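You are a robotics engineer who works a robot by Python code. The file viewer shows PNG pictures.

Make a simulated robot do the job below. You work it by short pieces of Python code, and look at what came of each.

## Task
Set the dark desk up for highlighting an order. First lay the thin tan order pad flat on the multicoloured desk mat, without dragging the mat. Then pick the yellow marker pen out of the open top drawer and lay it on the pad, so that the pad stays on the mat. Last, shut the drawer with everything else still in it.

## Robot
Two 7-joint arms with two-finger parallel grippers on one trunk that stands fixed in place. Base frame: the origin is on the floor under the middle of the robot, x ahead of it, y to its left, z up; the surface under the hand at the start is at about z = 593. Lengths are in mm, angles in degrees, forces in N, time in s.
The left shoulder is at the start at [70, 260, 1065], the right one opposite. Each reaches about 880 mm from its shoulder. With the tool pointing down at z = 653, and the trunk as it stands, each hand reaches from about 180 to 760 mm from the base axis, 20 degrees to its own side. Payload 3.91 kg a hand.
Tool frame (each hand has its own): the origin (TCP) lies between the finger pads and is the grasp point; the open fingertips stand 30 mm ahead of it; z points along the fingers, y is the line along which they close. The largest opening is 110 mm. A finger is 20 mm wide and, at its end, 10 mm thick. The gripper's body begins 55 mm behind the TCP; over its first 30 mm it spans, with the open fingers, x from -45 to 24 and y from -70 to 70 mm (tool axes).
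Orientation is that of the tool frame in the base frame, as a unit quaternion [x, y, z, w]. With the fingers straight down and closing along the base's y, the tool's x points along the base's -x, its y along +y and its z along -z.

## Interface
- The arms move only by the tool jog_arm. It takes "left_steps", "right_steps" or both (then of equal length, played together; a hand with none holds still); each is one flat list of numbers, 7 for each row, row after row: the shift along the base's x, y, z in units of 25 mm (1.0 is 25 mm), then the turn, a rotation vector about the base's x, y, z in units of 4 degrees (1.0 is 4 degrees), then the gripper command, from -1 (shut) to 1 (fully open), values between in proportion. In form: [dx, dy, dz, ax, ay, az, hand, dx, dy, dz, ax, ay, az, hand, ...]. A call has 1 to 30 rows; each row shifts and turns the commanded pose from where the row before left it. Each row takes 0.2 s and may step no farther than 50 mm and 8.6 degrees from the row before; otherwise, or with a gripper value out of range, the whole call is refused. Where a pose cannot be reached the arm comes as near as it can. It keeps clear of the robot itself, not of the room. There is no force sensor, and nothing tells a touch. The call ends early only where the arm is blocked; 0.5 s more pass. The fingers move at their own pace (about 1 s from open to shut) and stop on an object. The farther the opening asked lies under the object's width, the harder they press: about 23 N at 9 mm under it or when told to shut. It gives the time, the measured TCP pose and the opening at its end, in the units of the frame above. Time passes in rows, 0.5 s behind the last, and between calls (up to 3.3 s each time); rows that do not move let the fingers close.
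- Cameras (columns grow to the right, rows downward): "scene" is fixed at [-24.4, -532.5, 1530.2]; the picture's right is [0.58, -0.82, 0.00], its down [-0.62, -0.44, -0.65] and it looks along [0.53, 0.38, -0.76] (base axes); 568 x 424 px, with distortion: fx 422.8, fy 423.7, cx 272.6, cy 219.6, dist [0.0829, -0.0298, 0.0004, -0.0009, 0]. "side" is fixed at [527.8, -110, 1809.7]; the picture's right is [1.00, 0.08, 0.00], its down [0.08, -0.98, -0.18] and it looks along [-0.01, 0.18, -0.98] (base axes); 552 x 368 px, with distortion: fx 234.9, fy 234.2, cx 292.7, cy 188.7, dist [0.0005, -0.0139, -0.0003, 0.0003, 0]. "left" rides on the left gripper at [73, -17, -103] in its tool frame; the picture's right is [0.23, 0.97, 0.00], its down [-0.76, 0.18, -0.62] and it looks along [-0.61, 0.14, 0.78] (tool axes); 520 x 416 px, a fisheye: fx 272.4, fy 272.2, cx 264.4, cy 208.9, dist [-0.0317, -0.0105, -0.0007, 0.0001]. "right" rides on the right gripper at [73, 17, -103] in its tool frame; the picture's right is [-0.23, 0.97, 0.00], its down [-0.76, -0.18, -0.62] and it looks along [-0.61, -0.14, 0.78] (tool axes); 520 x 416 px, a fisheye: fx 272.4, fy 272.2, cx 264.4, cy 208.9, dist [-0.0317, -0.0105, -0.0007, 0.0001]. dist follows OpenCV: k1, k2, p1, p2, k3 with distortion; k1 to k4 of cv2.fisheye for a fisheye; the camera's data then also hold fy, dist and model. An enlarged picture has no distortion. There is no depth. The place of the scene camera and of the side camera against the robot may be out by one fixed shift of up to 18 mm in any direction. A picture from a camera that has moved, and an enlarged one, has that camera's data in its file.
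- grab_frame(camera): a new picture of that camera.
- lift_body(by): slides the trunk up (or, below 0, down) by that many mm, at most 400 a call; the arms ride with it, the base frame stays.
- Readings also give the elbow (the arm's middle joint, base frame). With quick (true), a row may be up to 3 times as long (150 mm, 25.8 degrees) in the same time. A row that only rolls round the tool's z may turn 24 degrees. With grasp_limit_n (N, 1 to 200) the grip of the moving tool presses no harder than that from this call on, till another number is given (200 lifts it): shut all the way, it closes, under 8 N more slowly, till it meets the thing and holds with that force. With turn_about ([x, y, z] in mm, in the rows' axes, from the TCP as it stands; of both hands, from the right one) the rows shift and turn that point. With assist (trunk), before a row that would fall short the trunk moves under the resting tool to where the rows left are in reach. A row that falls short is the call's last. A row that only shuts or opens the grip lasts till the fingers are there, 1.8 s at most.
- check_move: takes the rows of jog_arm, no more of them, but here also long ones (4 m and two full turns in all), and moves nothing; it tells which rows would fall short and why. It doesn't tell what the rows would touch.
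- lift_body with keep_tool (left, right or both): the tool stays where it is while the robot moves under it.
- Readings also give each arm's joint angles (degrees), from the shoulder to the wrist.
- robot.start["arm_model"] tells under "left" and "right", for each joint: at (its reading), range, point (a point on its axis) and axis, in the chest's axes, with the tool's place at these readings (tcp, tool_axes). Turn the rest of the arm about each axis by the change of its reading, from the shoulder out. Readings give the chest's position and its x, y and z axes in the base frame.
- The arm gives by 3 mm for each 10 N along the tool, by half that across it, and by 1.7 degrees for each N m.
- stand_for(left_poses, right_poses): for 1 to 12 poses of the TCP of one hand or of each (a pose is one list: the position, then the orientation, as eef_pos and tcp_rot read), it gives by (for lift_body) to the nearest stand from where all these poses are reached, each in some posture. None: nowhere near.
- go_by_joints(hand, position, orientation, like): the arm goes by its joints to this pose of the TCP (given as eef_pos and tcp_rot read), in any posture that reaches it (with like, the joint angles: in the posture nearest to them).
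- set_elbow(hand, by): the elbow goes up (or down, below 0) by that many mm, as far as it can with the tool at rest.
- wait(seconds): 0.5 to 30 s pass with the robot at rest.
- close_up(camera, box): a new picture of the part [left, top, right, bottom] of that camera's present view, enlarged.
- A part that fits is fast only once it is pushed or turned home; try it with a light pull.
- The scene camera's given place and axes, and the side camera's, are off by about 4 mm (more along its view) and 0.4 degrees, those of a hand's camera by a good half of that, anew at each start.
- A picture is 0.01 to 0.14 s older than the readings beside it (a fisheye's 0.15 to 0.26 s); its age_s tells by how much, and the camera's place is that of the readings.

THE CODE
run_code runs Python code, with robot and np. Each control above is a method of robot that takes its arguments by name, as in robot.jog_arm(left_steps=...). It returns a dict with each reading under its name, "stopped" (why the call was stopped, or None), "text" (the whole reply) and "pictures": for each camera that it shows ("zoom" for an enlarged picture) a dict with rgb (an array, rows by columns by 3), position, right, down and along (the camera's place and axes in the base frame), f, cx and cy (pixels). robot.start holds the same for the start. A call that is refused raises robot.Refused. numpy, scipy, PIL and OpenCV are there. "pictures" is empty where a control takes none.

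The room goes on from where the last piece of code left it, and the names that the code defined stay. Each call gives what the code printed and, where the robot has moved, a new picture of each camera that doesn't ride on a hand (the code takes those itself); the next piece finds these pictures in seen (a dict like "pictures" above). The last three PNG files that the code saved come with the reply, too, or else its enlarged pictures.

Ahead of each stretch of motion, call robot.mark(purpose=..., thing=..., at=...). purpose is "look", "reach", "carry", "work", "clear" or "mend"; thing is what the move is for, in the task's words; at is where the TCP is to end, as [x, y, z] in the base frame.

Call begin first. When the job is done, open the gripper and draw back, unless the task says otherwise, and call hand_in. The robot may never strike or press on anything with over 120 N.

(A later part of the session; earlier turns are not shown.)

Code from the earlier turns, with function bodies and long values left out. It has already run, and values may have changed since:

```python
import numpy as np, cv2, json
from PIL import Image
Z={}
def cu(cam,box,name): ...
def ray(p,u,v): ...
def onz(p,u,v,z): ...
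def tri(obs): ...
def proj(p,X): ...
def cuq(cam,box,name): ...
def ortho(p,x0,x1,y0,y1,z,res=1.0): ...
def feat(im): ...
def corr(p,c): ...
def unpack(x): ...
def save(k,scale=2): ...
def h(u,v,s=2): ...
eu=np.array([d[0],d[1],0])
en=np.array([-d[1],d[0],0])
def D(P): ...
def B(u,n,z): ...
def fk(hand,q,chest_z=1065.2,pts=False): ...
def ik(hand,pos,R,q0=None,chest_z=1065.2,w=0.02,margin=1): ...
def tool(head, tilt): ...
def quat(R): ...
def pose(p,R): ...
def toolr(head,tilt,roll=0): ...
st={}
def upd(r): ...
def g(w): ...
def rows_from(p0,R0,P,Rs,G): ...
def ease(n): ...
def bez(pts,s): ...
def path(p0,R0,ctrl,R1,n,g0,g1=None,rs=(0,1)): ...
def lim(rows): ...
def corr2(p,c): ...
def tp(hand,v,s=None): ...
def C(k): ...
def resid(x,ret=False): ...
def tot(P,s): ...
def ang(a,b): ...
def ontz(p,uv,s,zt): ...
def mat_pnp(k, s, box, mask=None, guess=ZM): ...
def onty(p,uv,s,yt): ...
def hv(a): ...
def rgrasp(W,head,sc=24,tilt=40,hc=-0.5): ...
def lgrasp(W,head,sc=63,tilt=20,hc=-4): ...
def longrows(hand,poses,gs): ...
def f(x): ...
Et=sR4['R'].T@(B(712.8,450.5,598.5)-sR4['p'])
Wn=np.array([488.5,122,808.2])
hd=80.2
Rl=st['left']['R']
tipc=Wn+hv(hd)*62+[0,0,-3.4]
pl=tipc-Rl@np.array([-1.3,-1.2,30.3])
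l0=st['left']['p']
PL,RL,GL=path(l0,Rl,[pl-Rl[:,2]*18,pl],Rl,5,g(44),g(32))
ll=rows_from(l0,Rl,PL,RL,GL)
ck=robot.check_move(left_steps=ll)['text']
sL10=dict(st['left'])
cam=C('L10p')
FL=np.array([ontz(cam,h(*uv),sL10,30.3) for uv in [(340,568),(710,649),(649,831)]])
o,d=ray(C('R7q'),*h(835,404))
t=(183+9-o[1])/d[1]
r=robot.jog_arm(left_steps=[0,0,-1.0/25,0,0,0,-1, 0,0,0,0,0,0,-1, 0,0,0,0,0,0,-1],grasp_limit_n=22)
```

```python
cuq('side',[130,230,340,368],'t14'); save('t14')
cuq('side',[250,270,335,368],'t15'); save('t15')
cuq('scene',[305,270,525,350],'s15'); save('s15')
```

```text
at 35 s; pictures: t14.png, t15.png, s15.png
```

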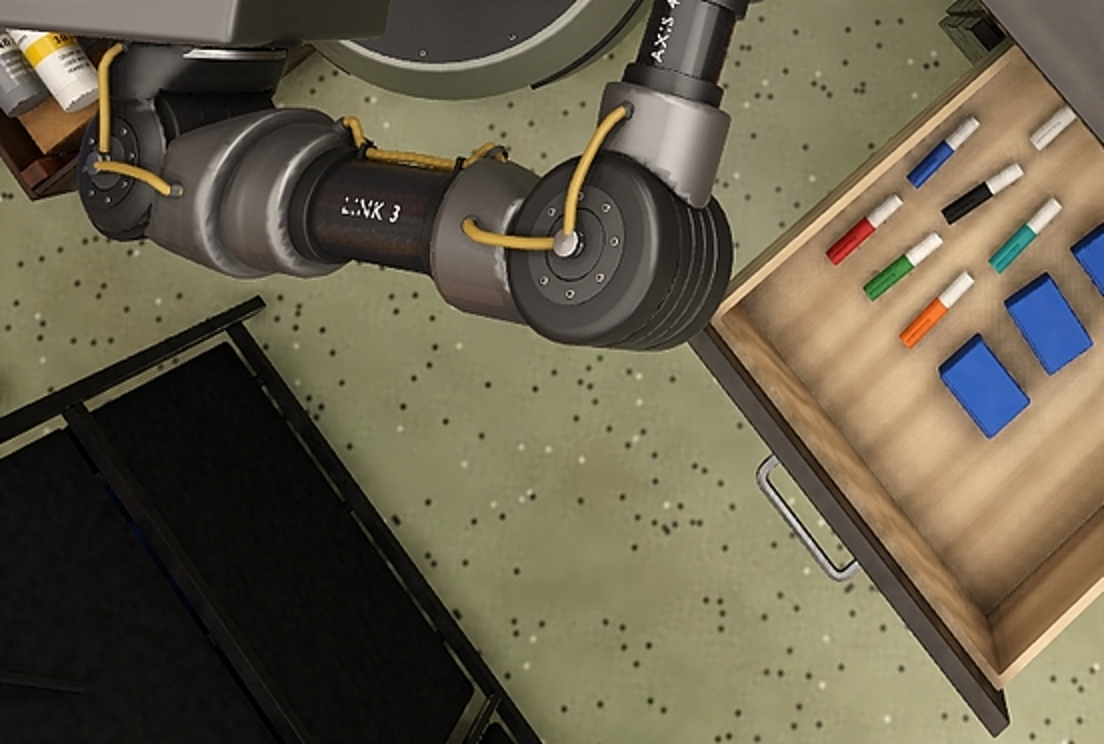

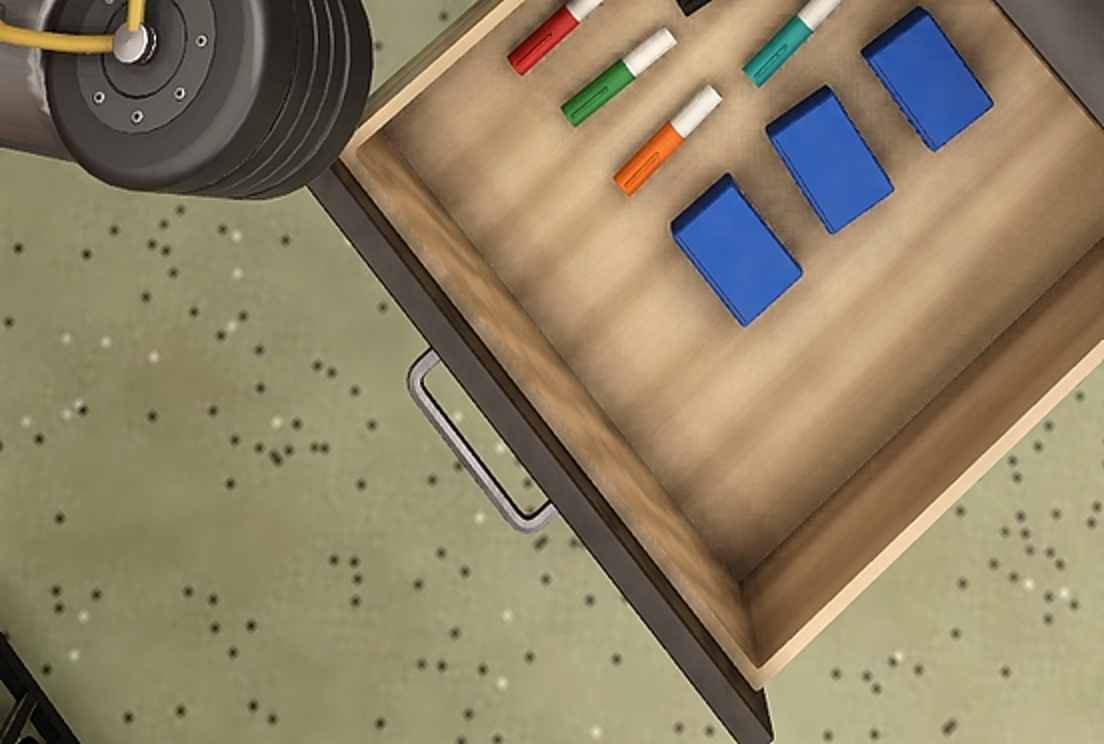

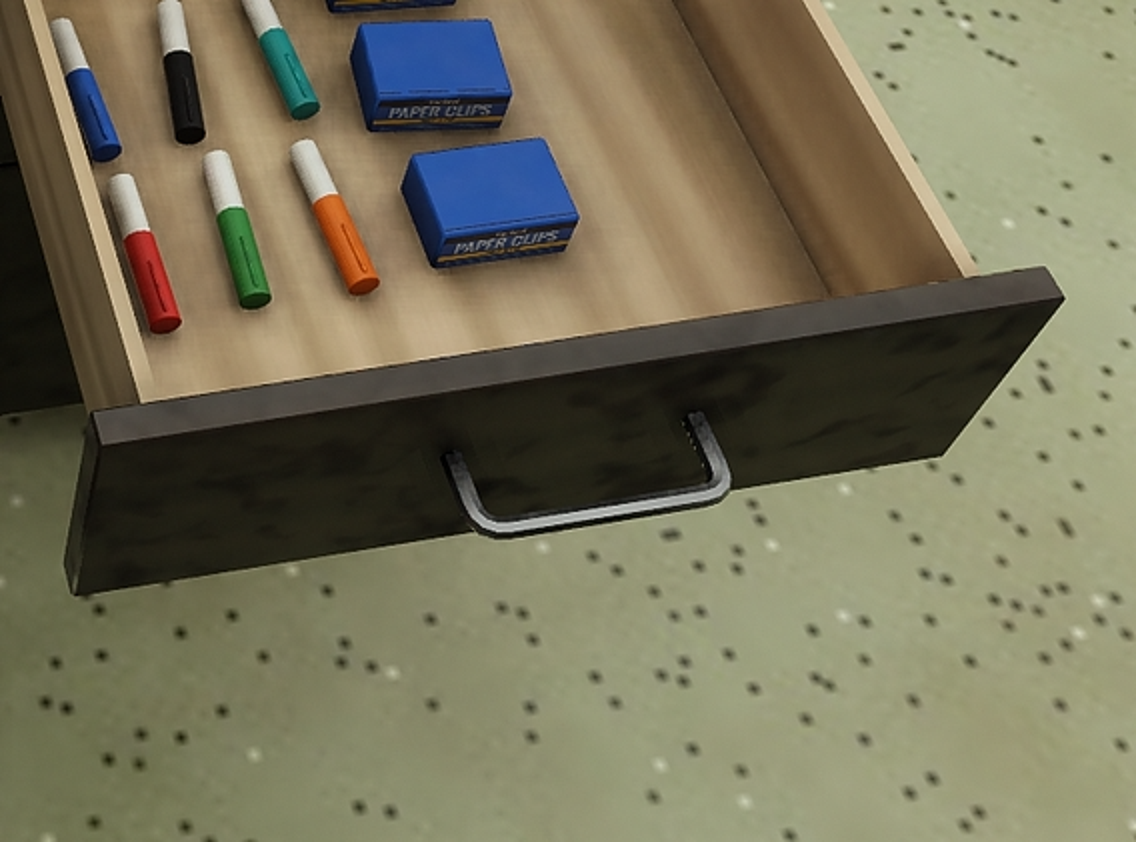

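```python
def onn(p,uv,n):
    o,d=ray(p,*uv); return o+d*(n-o@en)/(d@en)
print('front top right',[ (D(x[0]),x[1]) for x in [tri([(C('s15'),*h(1064,297)),(C('t14'),*h(996,738))])]])
print('front top left',D(tri([(C('s15'),*h(101,446)),(C('r_front'),330.5,110)])[0]))
for z in [716,722]: print(z,[D(onz(C('s15'),*h(*a),z)) for a in [(101,446),(93,411),(1064,297),(1046,267)]],[D(onz(C('t15'),*h(*a),z)) for a in [(308,186),(738,740)]])
print('handle',[D(tri([(C('s15'),*h(*a)),(C('t15'),*h(*b))])[0]) for a,b in [((488,526),(414,381)),((718,490),(527,524))]])
print('front bottom',[D(onn(C('s15'),h(*a),7)) for a in [(77,595),(944,456),(455,458),(697,416)]])
print('rack',tri([(C('t14'),*h(262,302)),(C('r_front'),110,374)]), onz(C('t14'),*h(262,302),0), onz(C('t14'),*h(490,700),0))
# lower drawer front: its left edge at the same u
def onu(p,uv,u):
    o,d=ray(p,*uv); return o+d*(u-o@eu)/(d@eu)
print('lower fronts',[D(onu(C('s13'),h(*a),549)) for a in [(537,314),(534,295),(527,505),(521,765)]])
Rp=tool(45.2,58)
def pushpose(n,z=690): return B(761,n,z)-Rp[:,2]*30
rr=longrows('right',[(B(400,250,860),tool(70,45)),(pushpose(-40,800),Rp),(pushpose(-30),Rp),(pushpose(150),Rp),(pushpose(385),Rp)],[-1]*5)
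print(robot.check_move(right_steps=rr)['text'])
q=st['right']['q']
for n in [-40,150,380]:
    q,e,a=ik('right',pushpose(n),Rp,q0=q,chest_z=915); PP=fk('right',q,915,True)[2]; print(n,q,round(e),PP[3],PP[5])
```

```text
front top right [(array([966.84,   4.53, 720.04]), [0.18267036801980535, 0.1826703680197409])]
front top left [549.92   7.52 719.01]
716 [array([550.3 ,   9.09, 716.  ]), array([551.03,  25.03, 716.  ]), array([969.59,   6.56, 716.  ]), array([969.85,  21.69, 716.  ])] [array([579.57,   4.82, 716.  ]), array([956.32,   3.23, 716.  ])]
722 [array([548.97,   6.05, 722.  ]), array([549.69,  21.88, 722.  ]), array([965.18,   3.55, 722.  ]), array([965.44,  18.57, 722.  ])] [array([578.94,   6.39, 722.  ]), array([953.62,   4.81, 722.  ])]
handle [array([710.88, -29.52, 666.13]), array([814.23, -29.47, 663.28])]
front bottom [array([551.15,   7.  , 581.37]), array([972.41,   7.  , 574.06]), array([712.31,   7.  , 656.94]), array([822.34,   7.  , 659.19])]
rack (array([ 407.48, -188.57, 1315.49]), [94.87722292471729, 94.8772229247172]) [-265.18 -586.29    0.  ] [  120.07 -1055.75     0.  ]
lower fronts [array([549.  , 360.71, 585.65]), array([549.  , 369.57, 590.97]), array([549.  , 364.98, 402.96]), array([549.  , 349.72, 115.71])]
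every row is in reach
-40 [ 103.93   89.66 -116.38   84.48  -31.17   41.58   58.7 ] 0 [ 102.02 -638.26  909.  ] [ 380.82 -696.48  806.54]
150 [  93.88   69.57 -110.39   85.2   -18.01   26.18   75.84] 0 [ 229.26 -604.49  915.18] [ 514.57 -561.55  806.54]
380 [  88.94   36.9  -106.21   57.36  -16.71   24.3    84.49] 0 [ 389.79 -463.47  900.58] [ 676.47 -398.2   806.54]
at 35 s; pictures: scene, side
```

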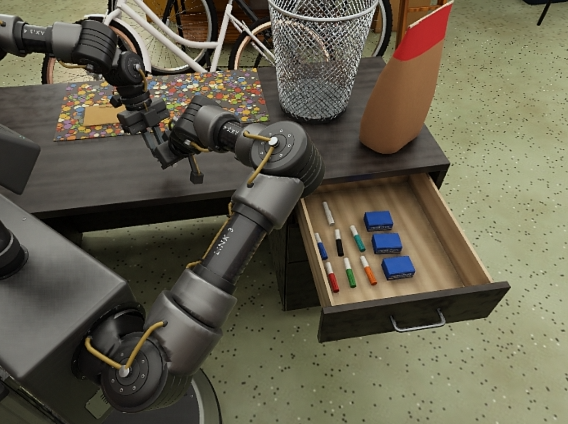

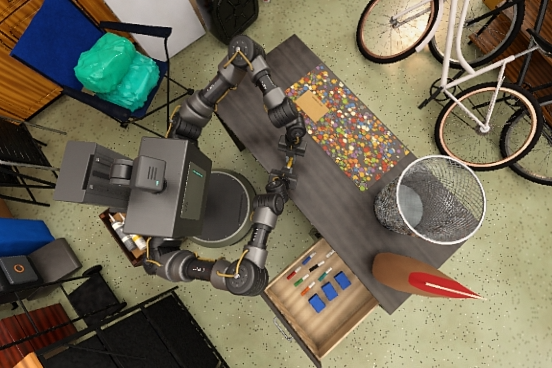

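```python
o,d1=ray(C('t14'),*h(237,330)); _,d2=ray(C('t14'),*h(535,735)); nrm=np.cross(d1,d2)
for uv in [(69,10),(76,200),(84,370)]:
    oo,dd=ray(C('r_front'),*uv); print(oo+dd*((o-oo)@nrm)/(dd@nrm))
cuq('side',[40,250,260,368],'t16')
im=(255*(Z['t16']['rgb']/255.)**0.5).astype(np.uint8); Image.fromarray(im).resize((1104,744)).save('t16.png')
```

```text
[  71.93 -894.78  119.9 ]
[  271.62 -1072.76   142.75]
[  534.68 -1319.74   155.63]
at 35 s; pictures: t16.png
```

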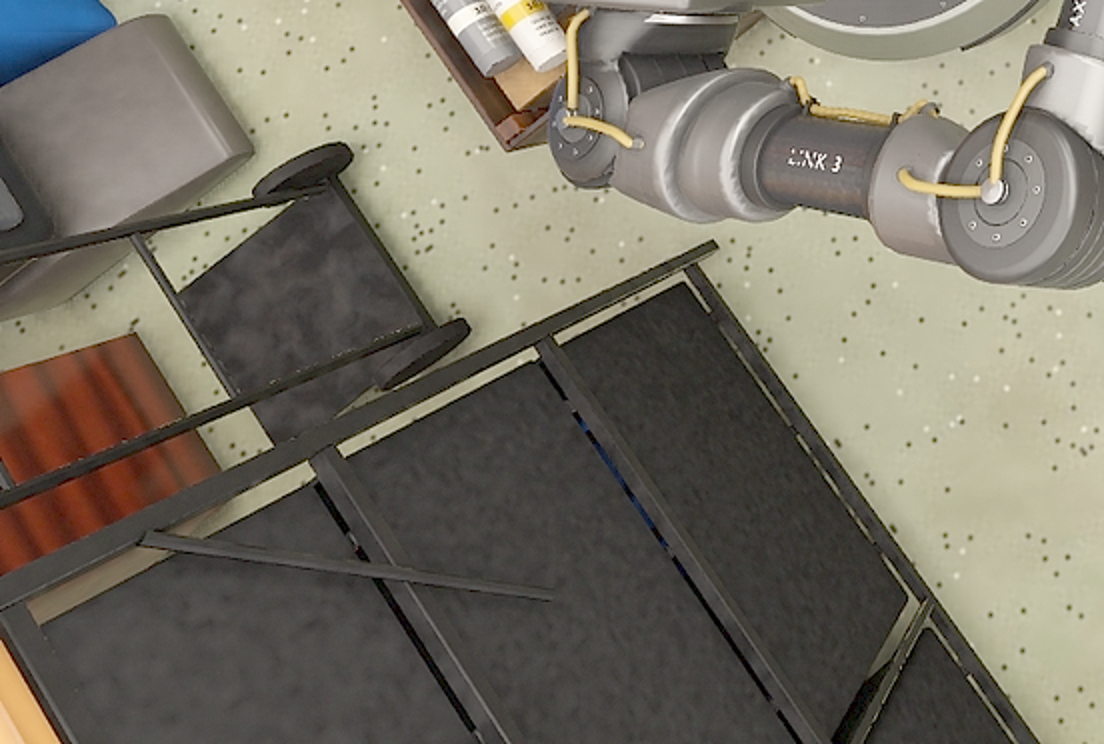

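```python
p0=st['right']['p'];R0_=st['right']['R']
t4=p0-hv(80)*60+[0,0,30]
robot.mark(purpose='clear',thing='yellow marker pen (right hand lets go)',at=[float(x) for x in t4])
P,Rs,G=path(p0,R0_,[t4],R0_,4,g(40))
rows=[0,0,0,0,0,0,g(40)]+rows_from(p0,R0_,P,Rs,G)
r=robot.jog_arm(right_steps=rows); upd(r); print(st['right']['p'],st['right']['w'],st['left']['w'],r['stopped'])
sL12=dict(st['left']); cuq('left',[190,70,340,220],'L12p'); save('L12p',1)
if 13<st['left']['w']<16.5:
    Rl2=tool(-44.75,20); l0=st['left']['p'];LR0=st['left']['R']
    tipc=B(72.5-19.5,750,765.7-3); fin=tipc-Rl2[:,2]*30.3; tg=fin+[0,0,16]
    robot.mark(purpose='carry',thing='yellow marker pen',at=[float(x) for x in fin])
    PL,RL,GL=path(l0,LR0,[l0+[15,100,15],tg+[0,0,45],tg],Rl2,13,-1,rs=(0,0.92))
    ll=rows_from(l0,LR0,PL,RL,GL); print(lim(ll))
    ck=robot.check_move(left_steps=ll)['text']; print(ck)
    if ck.startswith('every'):
        r=robot.jog_arm(left_steps=ll); upd(r); print(st['left'],tg,r['stopped'])
        sL13=dict(st['left'])
        cuq('left',[20,0,500,300],'L13w'); save('L13w')
        cuq('scene',[70,75,150,140],'s16'); save('s16')
        print(mat_pnp('L13w',sL13,(400,800,280,720)))
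```

```text
[481.5  70.2 859.1] 40.5 14.5 None
(13, np.float64(34.4), np.float64(6.4))
every row is in reach
{'p': array([559.2, 502.6, 805.9]), 'R': array([[-0.67,  0.7 ,  0.25],
       [ 0.66,  0.71, -0.24],
       [-0.34,  0.01, -0.94]]), 'w': 14.4, 'q': array([ 131.8,   58.3, -131. ,   82.8,  -68.5,   28.6,   70.9]), 'el': array([ 247.3,  569.8, 1047.9])} [558.25 502.67 807.17] None
(214, array([ 1.09, -0.78,  2.19, -0.3 ,  0.19, -0.18]), np.float64(0.1885090269180837))
at 40 s; pictures: scene, side, L12p.png, L13w.png, s16.png
```

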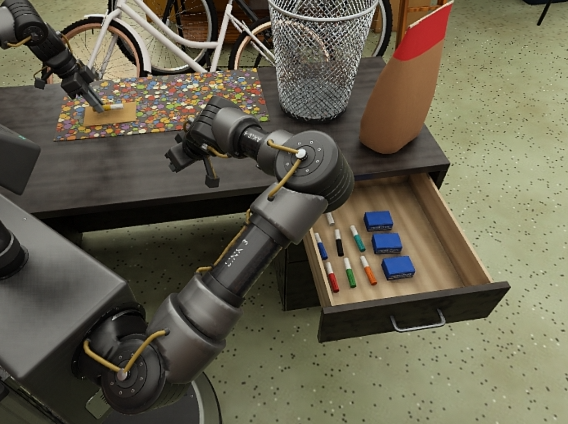

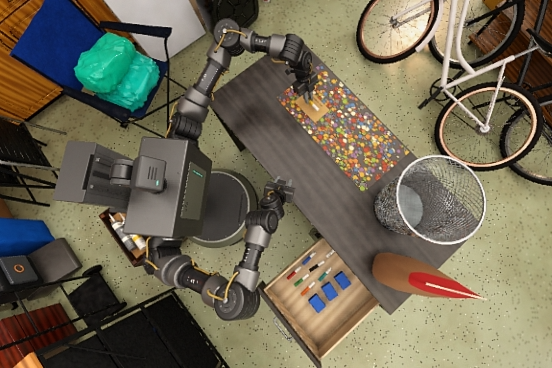

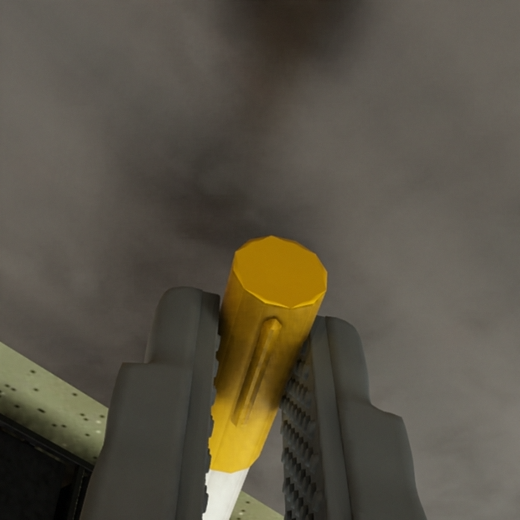

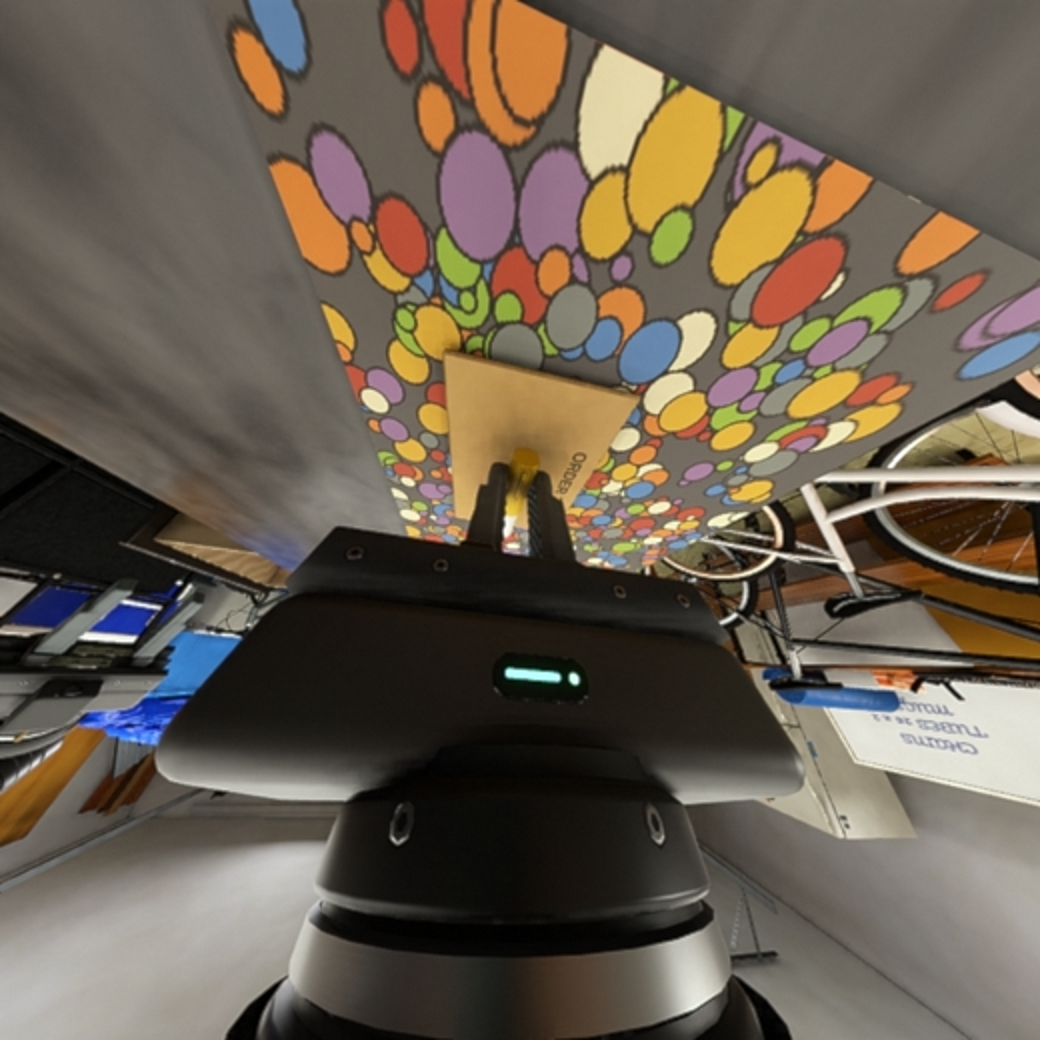

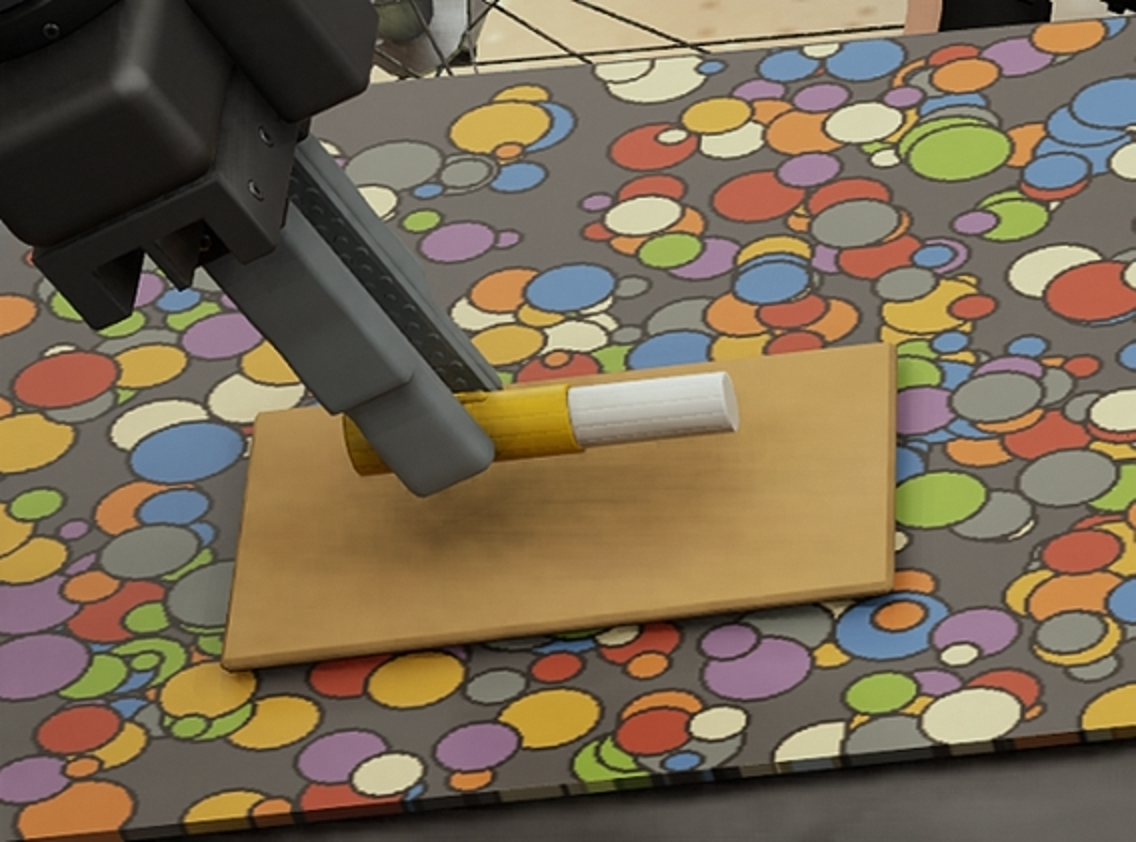

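```python
rows=[0,0,-7/25,0,0,0,-1, 0,0,-4.5/25,0,0,0,-1, 0,0,-2/25,0,0,0,-1]
r=robot.jog_arm(left_steps=rows); upd(r); print(st['left']['p'],st['left']['w'])
sL14=dict(st['left'])
cuq('left',[20,0,500,300],'L14w'); o_=mat_pnp('L14w',sL14,(400,800,280,720)); print(o_, sL14['p'][2]+o_[1][2])
cuq('scene',[80,88,140,132],'s17'); save('s17')
cuq('left',[190,70,340,220],'L14p'); save('L14p')
```

```text
[557.7 503.1 791.6] 14.4
(203, array([ 0.64, -1.57,  2.64, -0.29,  0.05, -0.17]), np.float64(0.22336353672523873)) 794.2423899025887
at 41 s; pictures: scene, side, s17.png, L14p.png
```

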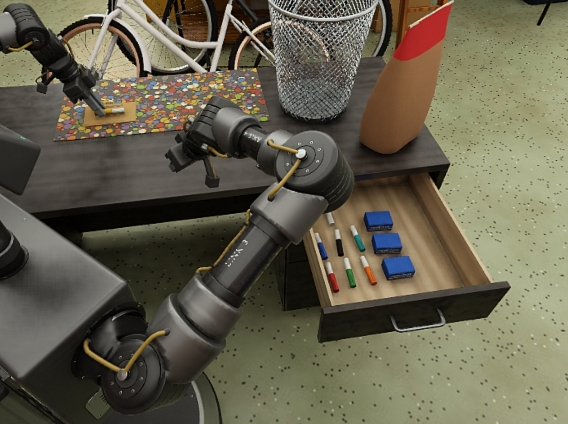

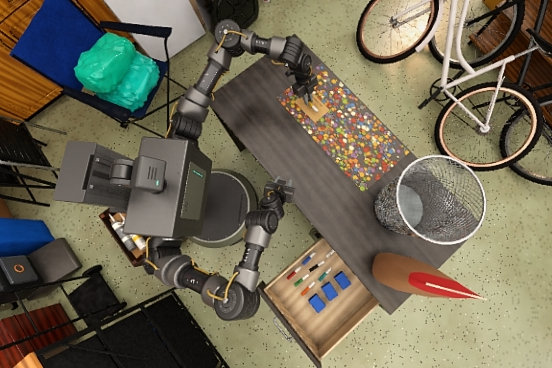

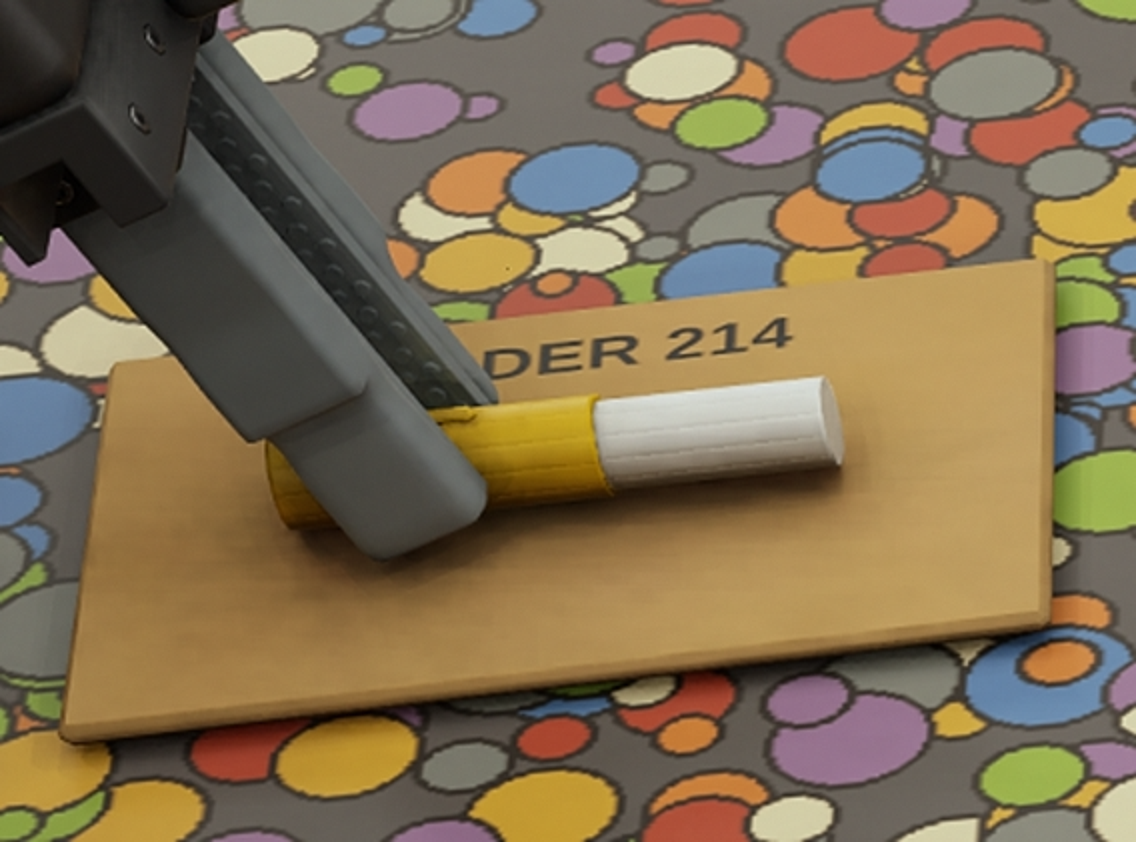

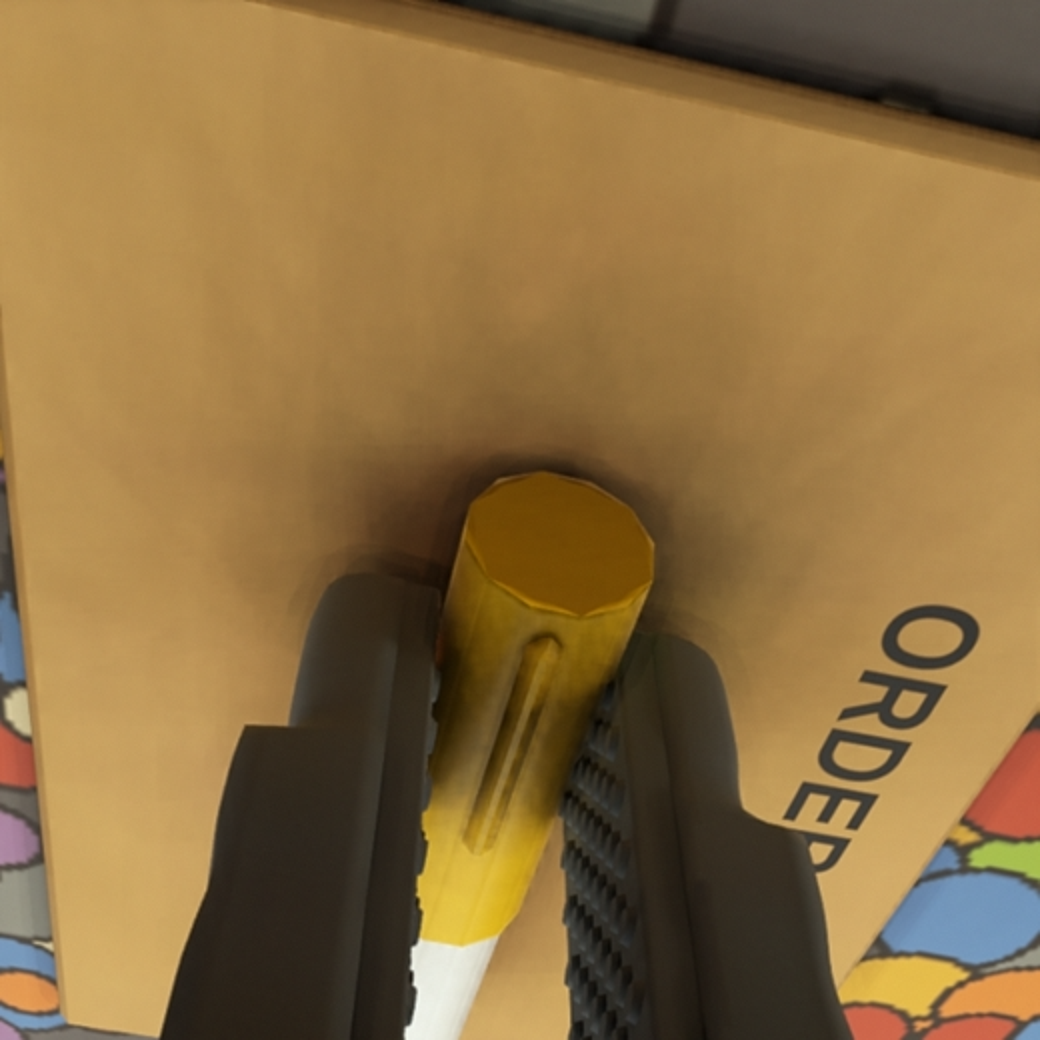

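```python
l0=st['left']['p'];LR0=st['left']['R']
t5=l0-LR0[:,2]*95+[0,0,5]
robot.mark(purpose='clear',thing='yellow marker pen',at=[float(x) for x in t5])
PL,RL,GL=path(l0+[0,0,-0.8],LR0,[t5],LR0,6,g(40),g(70))
rows=[0,0,-0.8/25,0,0,0,-1, 0,0,0,0,0,0,g(20), 0,0,0,0,0,0,g(28), 0,0,0,0,0,0,g(40)]+rows_from(l0+[0,0,-0.8],LR0,PL,RL,GL)
print(robot.check_move(left_steps=rows)['text'])
r=robot.jog_arm(left_steps=rows); upd(r); print(st['left']['p'],st['left']['w'],r['stopped'])
cuq('scene',[70,75,150,140],'s18'); save('s18')
cuq('left',[150,20,380,250],'L15p'); save('L15p',1)
```

```text
every row is in reach
[533.3 525.1 888.8] 69.6 None
at 44 s; pictures: scene, side, s18.png, L15p.png
```

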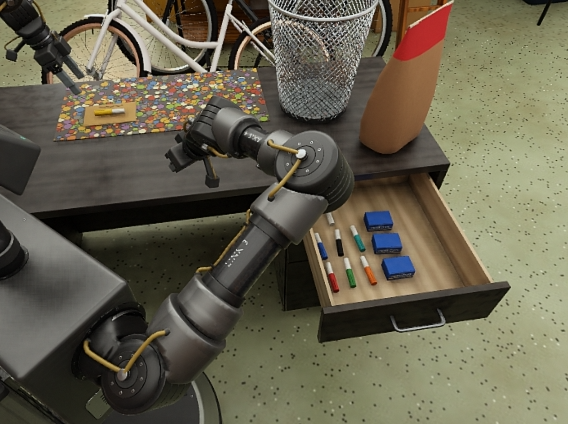

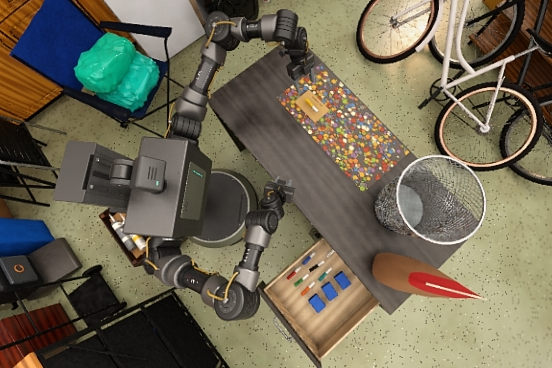

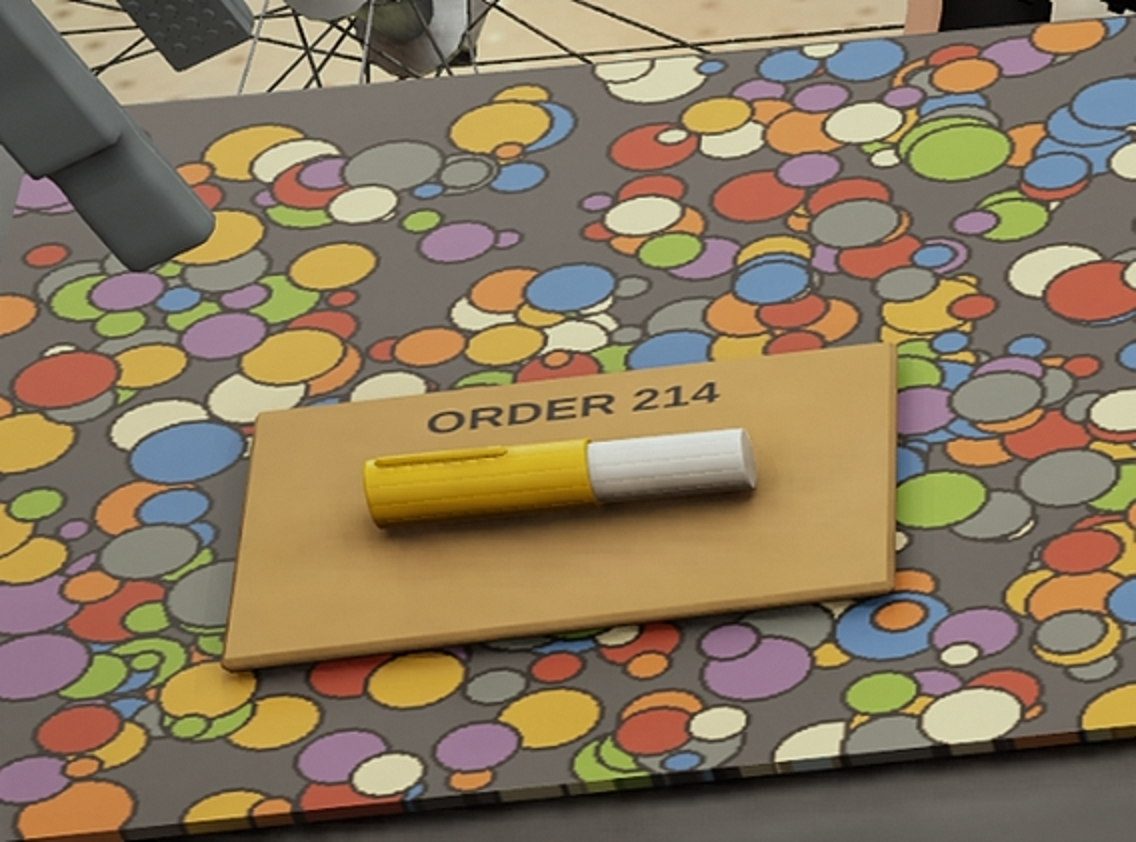

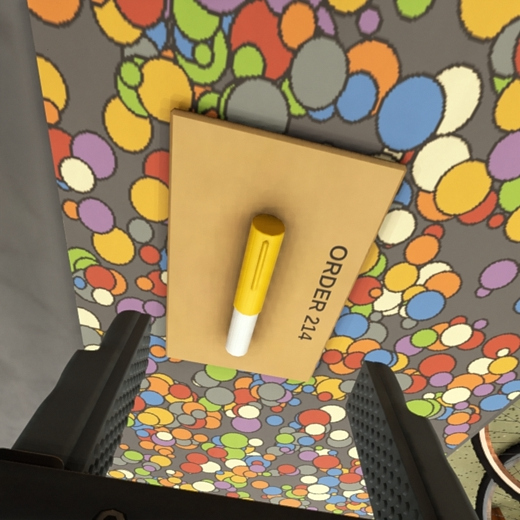

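```python
Rp=tool(45.2,54)
def pushpose(n,z=690): return B(758,n,z)-Rp[:,2]*30
p0=st['right']['p'];R0_=st['right']['R']
t6=pushpose(-20)
P,Rs,G=path(p0,R0_,[B(520,230,880),B(730,-30,880),B(758,-110,790),t6],Rp,20,g(40),-1,rs=(0,0.9))
for p,R in list(zip(P,Rs))[8:]: print(D(p+R[:,2]*30).round(),end=' ')
rows=rows_from(p0,R0_,P,Rs,G); print(lim(rows))
q=st['right']['q']; cl=[]
for p,R in zip(P,Rs):
    q,e,a=ik('right',p,R,q0=q,chest_z=915); el=fk('right',q,915,True)[2][3]; cl.append((el[:2]-[72,-895])@[.675,.738])
print('elbow to rack',min(cl))
ck=robot.check_move(right_steps=rows)['text']; print(ck)
if ck.startswith('every'):
    robot.mark(purpose='reach',thing='top drawer',at=[float(x) for x in t6])
    r=robot.jog_arm(right_steps=rows,grasp_limit_n=200); upd(r); print(st['right'],t6,r['stopped'])
    R8=robot.grab_frame(camera='right')['pictures']['right']; R8['cam']='right'; Z['R8']=R8; save('R8')
    cuq('side',[235,270,335,368],'t18'); save('t18')
```

```text
[526. 202. 847.] [561. 166. 844.] [596. 129. 840.] [629.  93. 834.] [661.  58. 825.] [689.  25. 813.] [714.  -4. 797.] [735. -26. 775.] [749. -38. 749.] [756. -37. 723.] [758. -29. 703.] [758. -20. 690.] (20, np.float64(50.4), np.float64(2.8))
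elbow to rack 206.24497001576867
every row is in reach
Traceback (most recent call last):
  File "code54", line 15, in <module>
    r=robot.jog_arm(right_steps=rows,grasp_limit_n=200); upd(r); print(st['right'],t6,r['stopped'])
Refused: row 10 steps farther than a row can; nothing moved
at 44 s; pictures: scene, side
```

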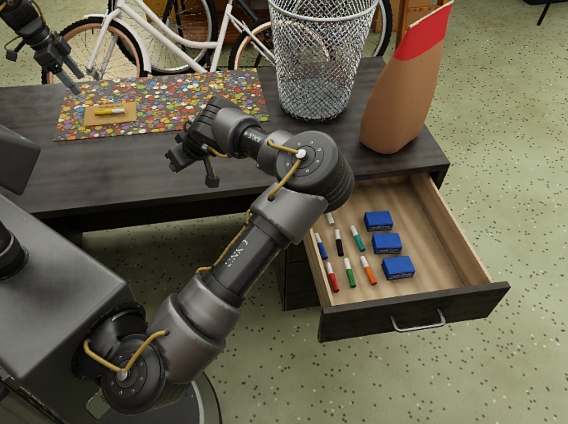

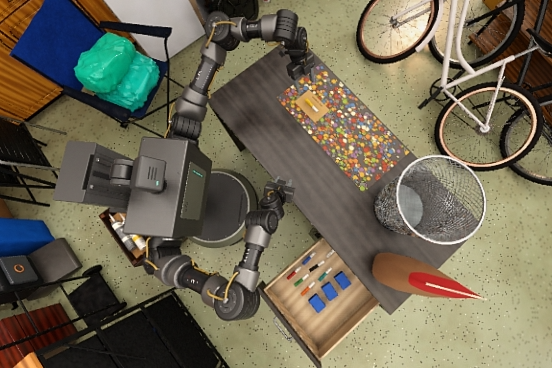

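```python
P,Rs,G=path(p0,R0_,[B(520,230,880),B(730,-30,880),B(758,-110,790),t6],Rp,22,g(40),-1,rs=(0,0.9))
rows=rows_from(p0,R0_,P,Rs,G); print(lim(rows))
robot.mark(purpose='reach',thing='top drawer',at=[float(x) for x in t6])
r=robot.jog_arm(right_steps=rows,grasp_limit_n=200); upd(r); print(st['right'],t6,r['stopped'])
sR8=dict(st['right'])
R8=robot.grab_frame(camera='right')['pictures']['right']; R8['cam']='right'; Z['R8']=R8; save('R8')
cuq('side',[235,270,335,368],'t18'); save('t18')
```

```text
(22, np.float64(45.9), np.float64(2.6))
{'p': array([ 507.6, -564.2,  707.3]), 'R': array([[-0.42, -0.71,  0.56],
       [-0.42,  0.7 ,  0.58],
       [-0.81,  0.  , -0.59]]), 'w': 0.1, 'q': array([ 108.5,   87.2, -118.7,   86.4,  -36. ,   37. ,   59.6]), 'el': array([ 117.3, -638.4,  914.2])} [ 507.18 -565.03  707.63] None
at 49 s; pictures: scene, side, R8.png, t18.png
```

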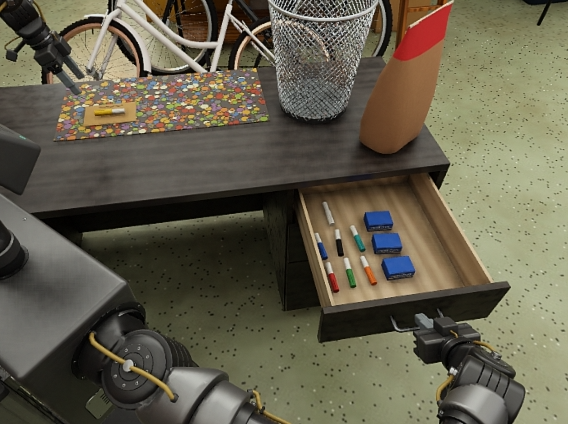

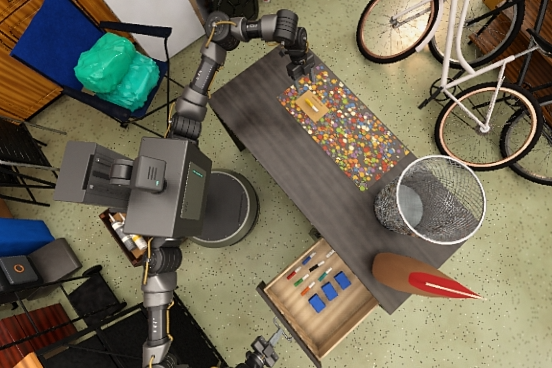

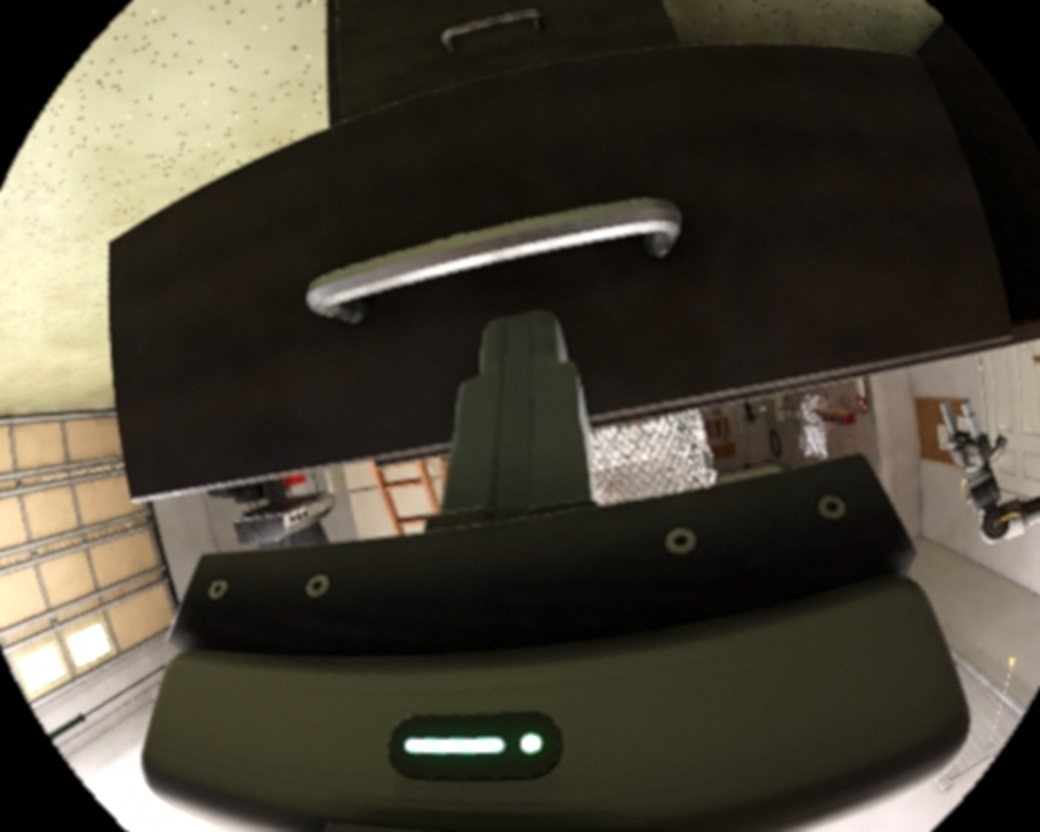

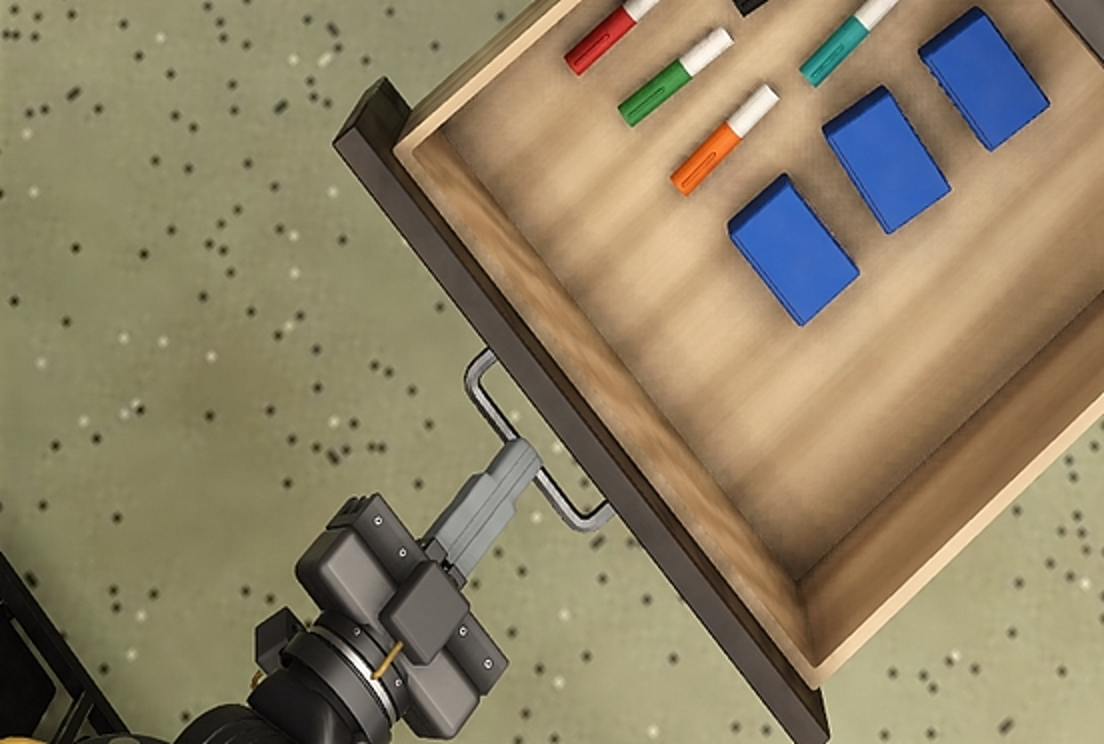

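```python
sd=B(0.007,1,0)
p0=st['right']['p'];R0_=st['right']['R']
steps=[8,8,7,8,11,15,19,22,24,25,25,25,25,25,24,22,19,16,12,9,5]; print(sum(steps))
rows=[]
for s_ in steps: rows+=[float(x) for x in sd*s_/25]+[0,0,0,-1]
ck=robot.check_move(right_steps=rows)['text']; print(ck)
robot.mark(purpose='work',thing='top drawer',at=[float(x) for x in p0+sd*374])
r=robot.jog_arm(right_steps=rows); upd(r); print(D(st['right']['p']),D(p0+sd*sum(steps)),r['stopped'],st['right']['el'])
sR9=dict(st['right'])
cuq('scene',[280,150,470,260],'s19'); save('s19')
cuq('side',[305,215,405,325],'t19'); save('t19')
```

```text
354
every row is in reach
[758.83 308.47 707.6 ] [760.17 310.61 707.3 ] None [ 365.1 -494.1  930.2]
at 54 s; pictures: scene, side, s19.png, t19.png
```

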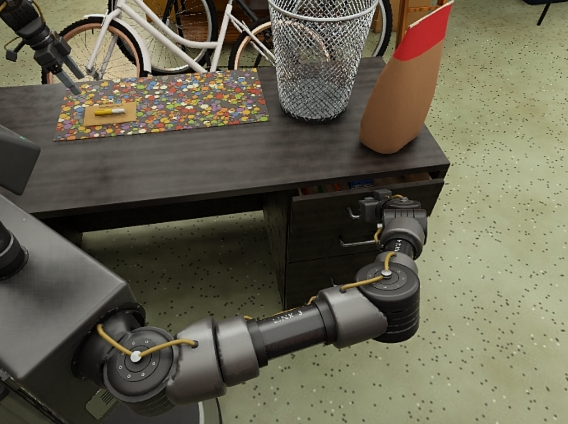

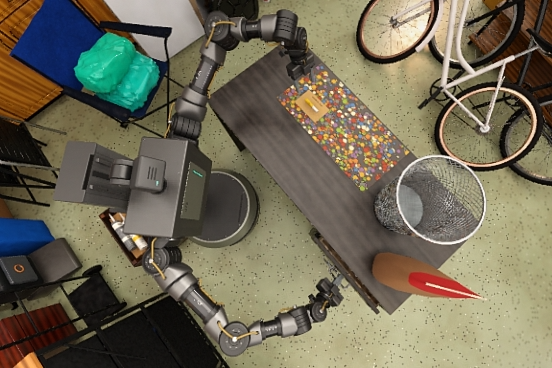

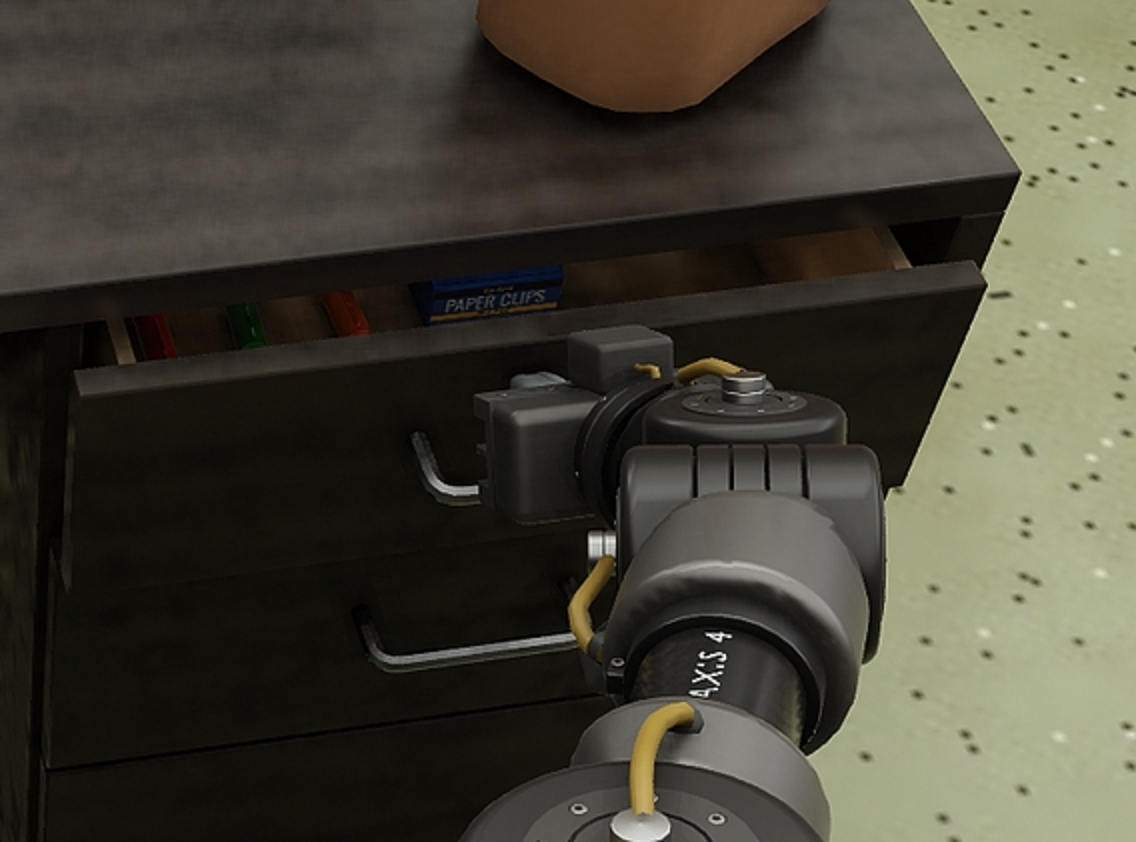

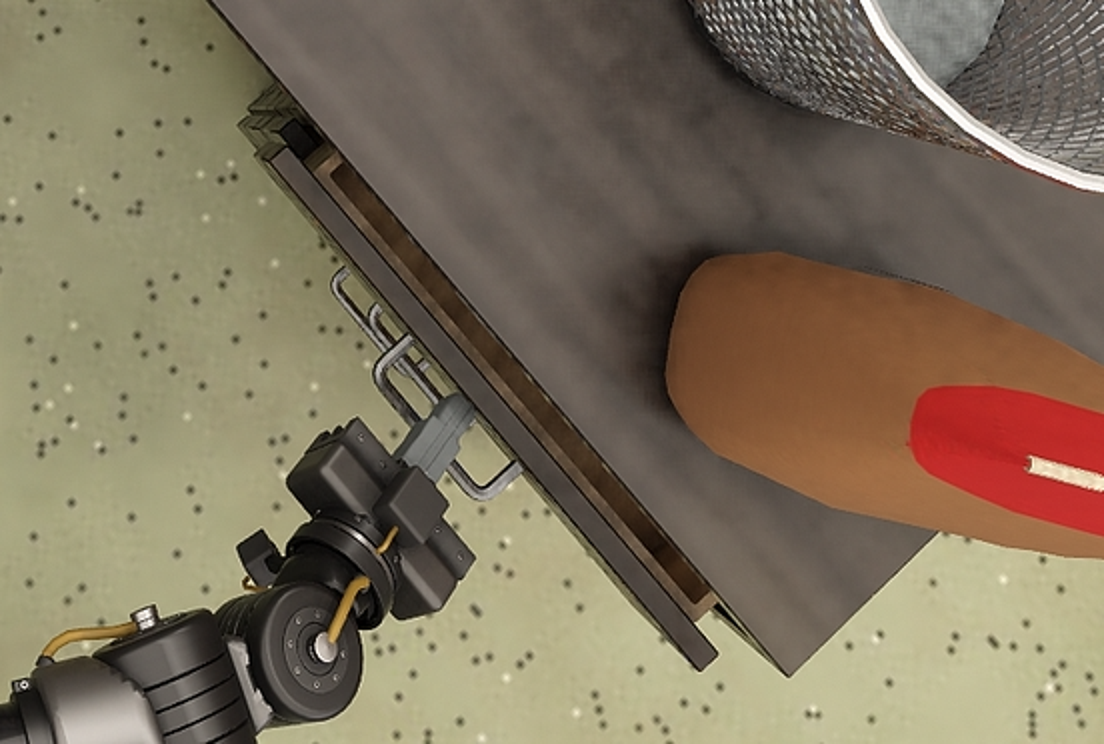

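```python
print('top front',[D(onz(C('s19'),*h(*a),719.5)) for a in [(80,397),(75,370),(986,284),(973,261)]])
print('side',[D(onz(C('t19'),*h(*a),719.5)) for a in [(268,162),(701,672),(719,653)]])
print('desk lower edge',[D(onz(C('s19'),*h(*a),725)) for a in [(0,333),(1003,212)]])
print('handles',[D(tri([(C('s19'),*h(*a)),(C('t19'),*h(*b))])[0]) for a,b in [((442,491),(378,371)),((386,661),(336,284))]])
print('lower front',[D(onu(C('s19'),h(*a),552.5)) for a in [(48,769),(66,590),(57,562)]])
cuq('scene',[282,185,332,265],'s20')
im=(255*(Z['s20']['rgb']/255.)**0.55).astype(np.uint8); Image.fromarray(im).resize((1136,842)).save('s20.png')
```

```text
top front [array([551.56, 339.53, 719.5 ]), array([552.69, 355.79, 719.5 ]), array([968.58, 337.05, 719.5 ]), array([969.16, 352.11, 719.5 ])]
side [array([551.14, 337.44, 719.5 ]), array([969.28, 335.91, 719.5 ]), array([968.72, 352.51, 719.5 ])]
desk lower edge [array([523.42, 378.52, 725.  ]), array([992.51, 375.12, 725.  ])]
handles [array([711.03, 303.59, 666.22]), array([689.37, 319.73, 524.08])]
lower front [array([552.5 , 372.69, 391.66]), array([552.5 , 351.7 , 571.01]), array([552.5 , 373.05, 566.68])]
at 54 s; pictures: s20.png
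```

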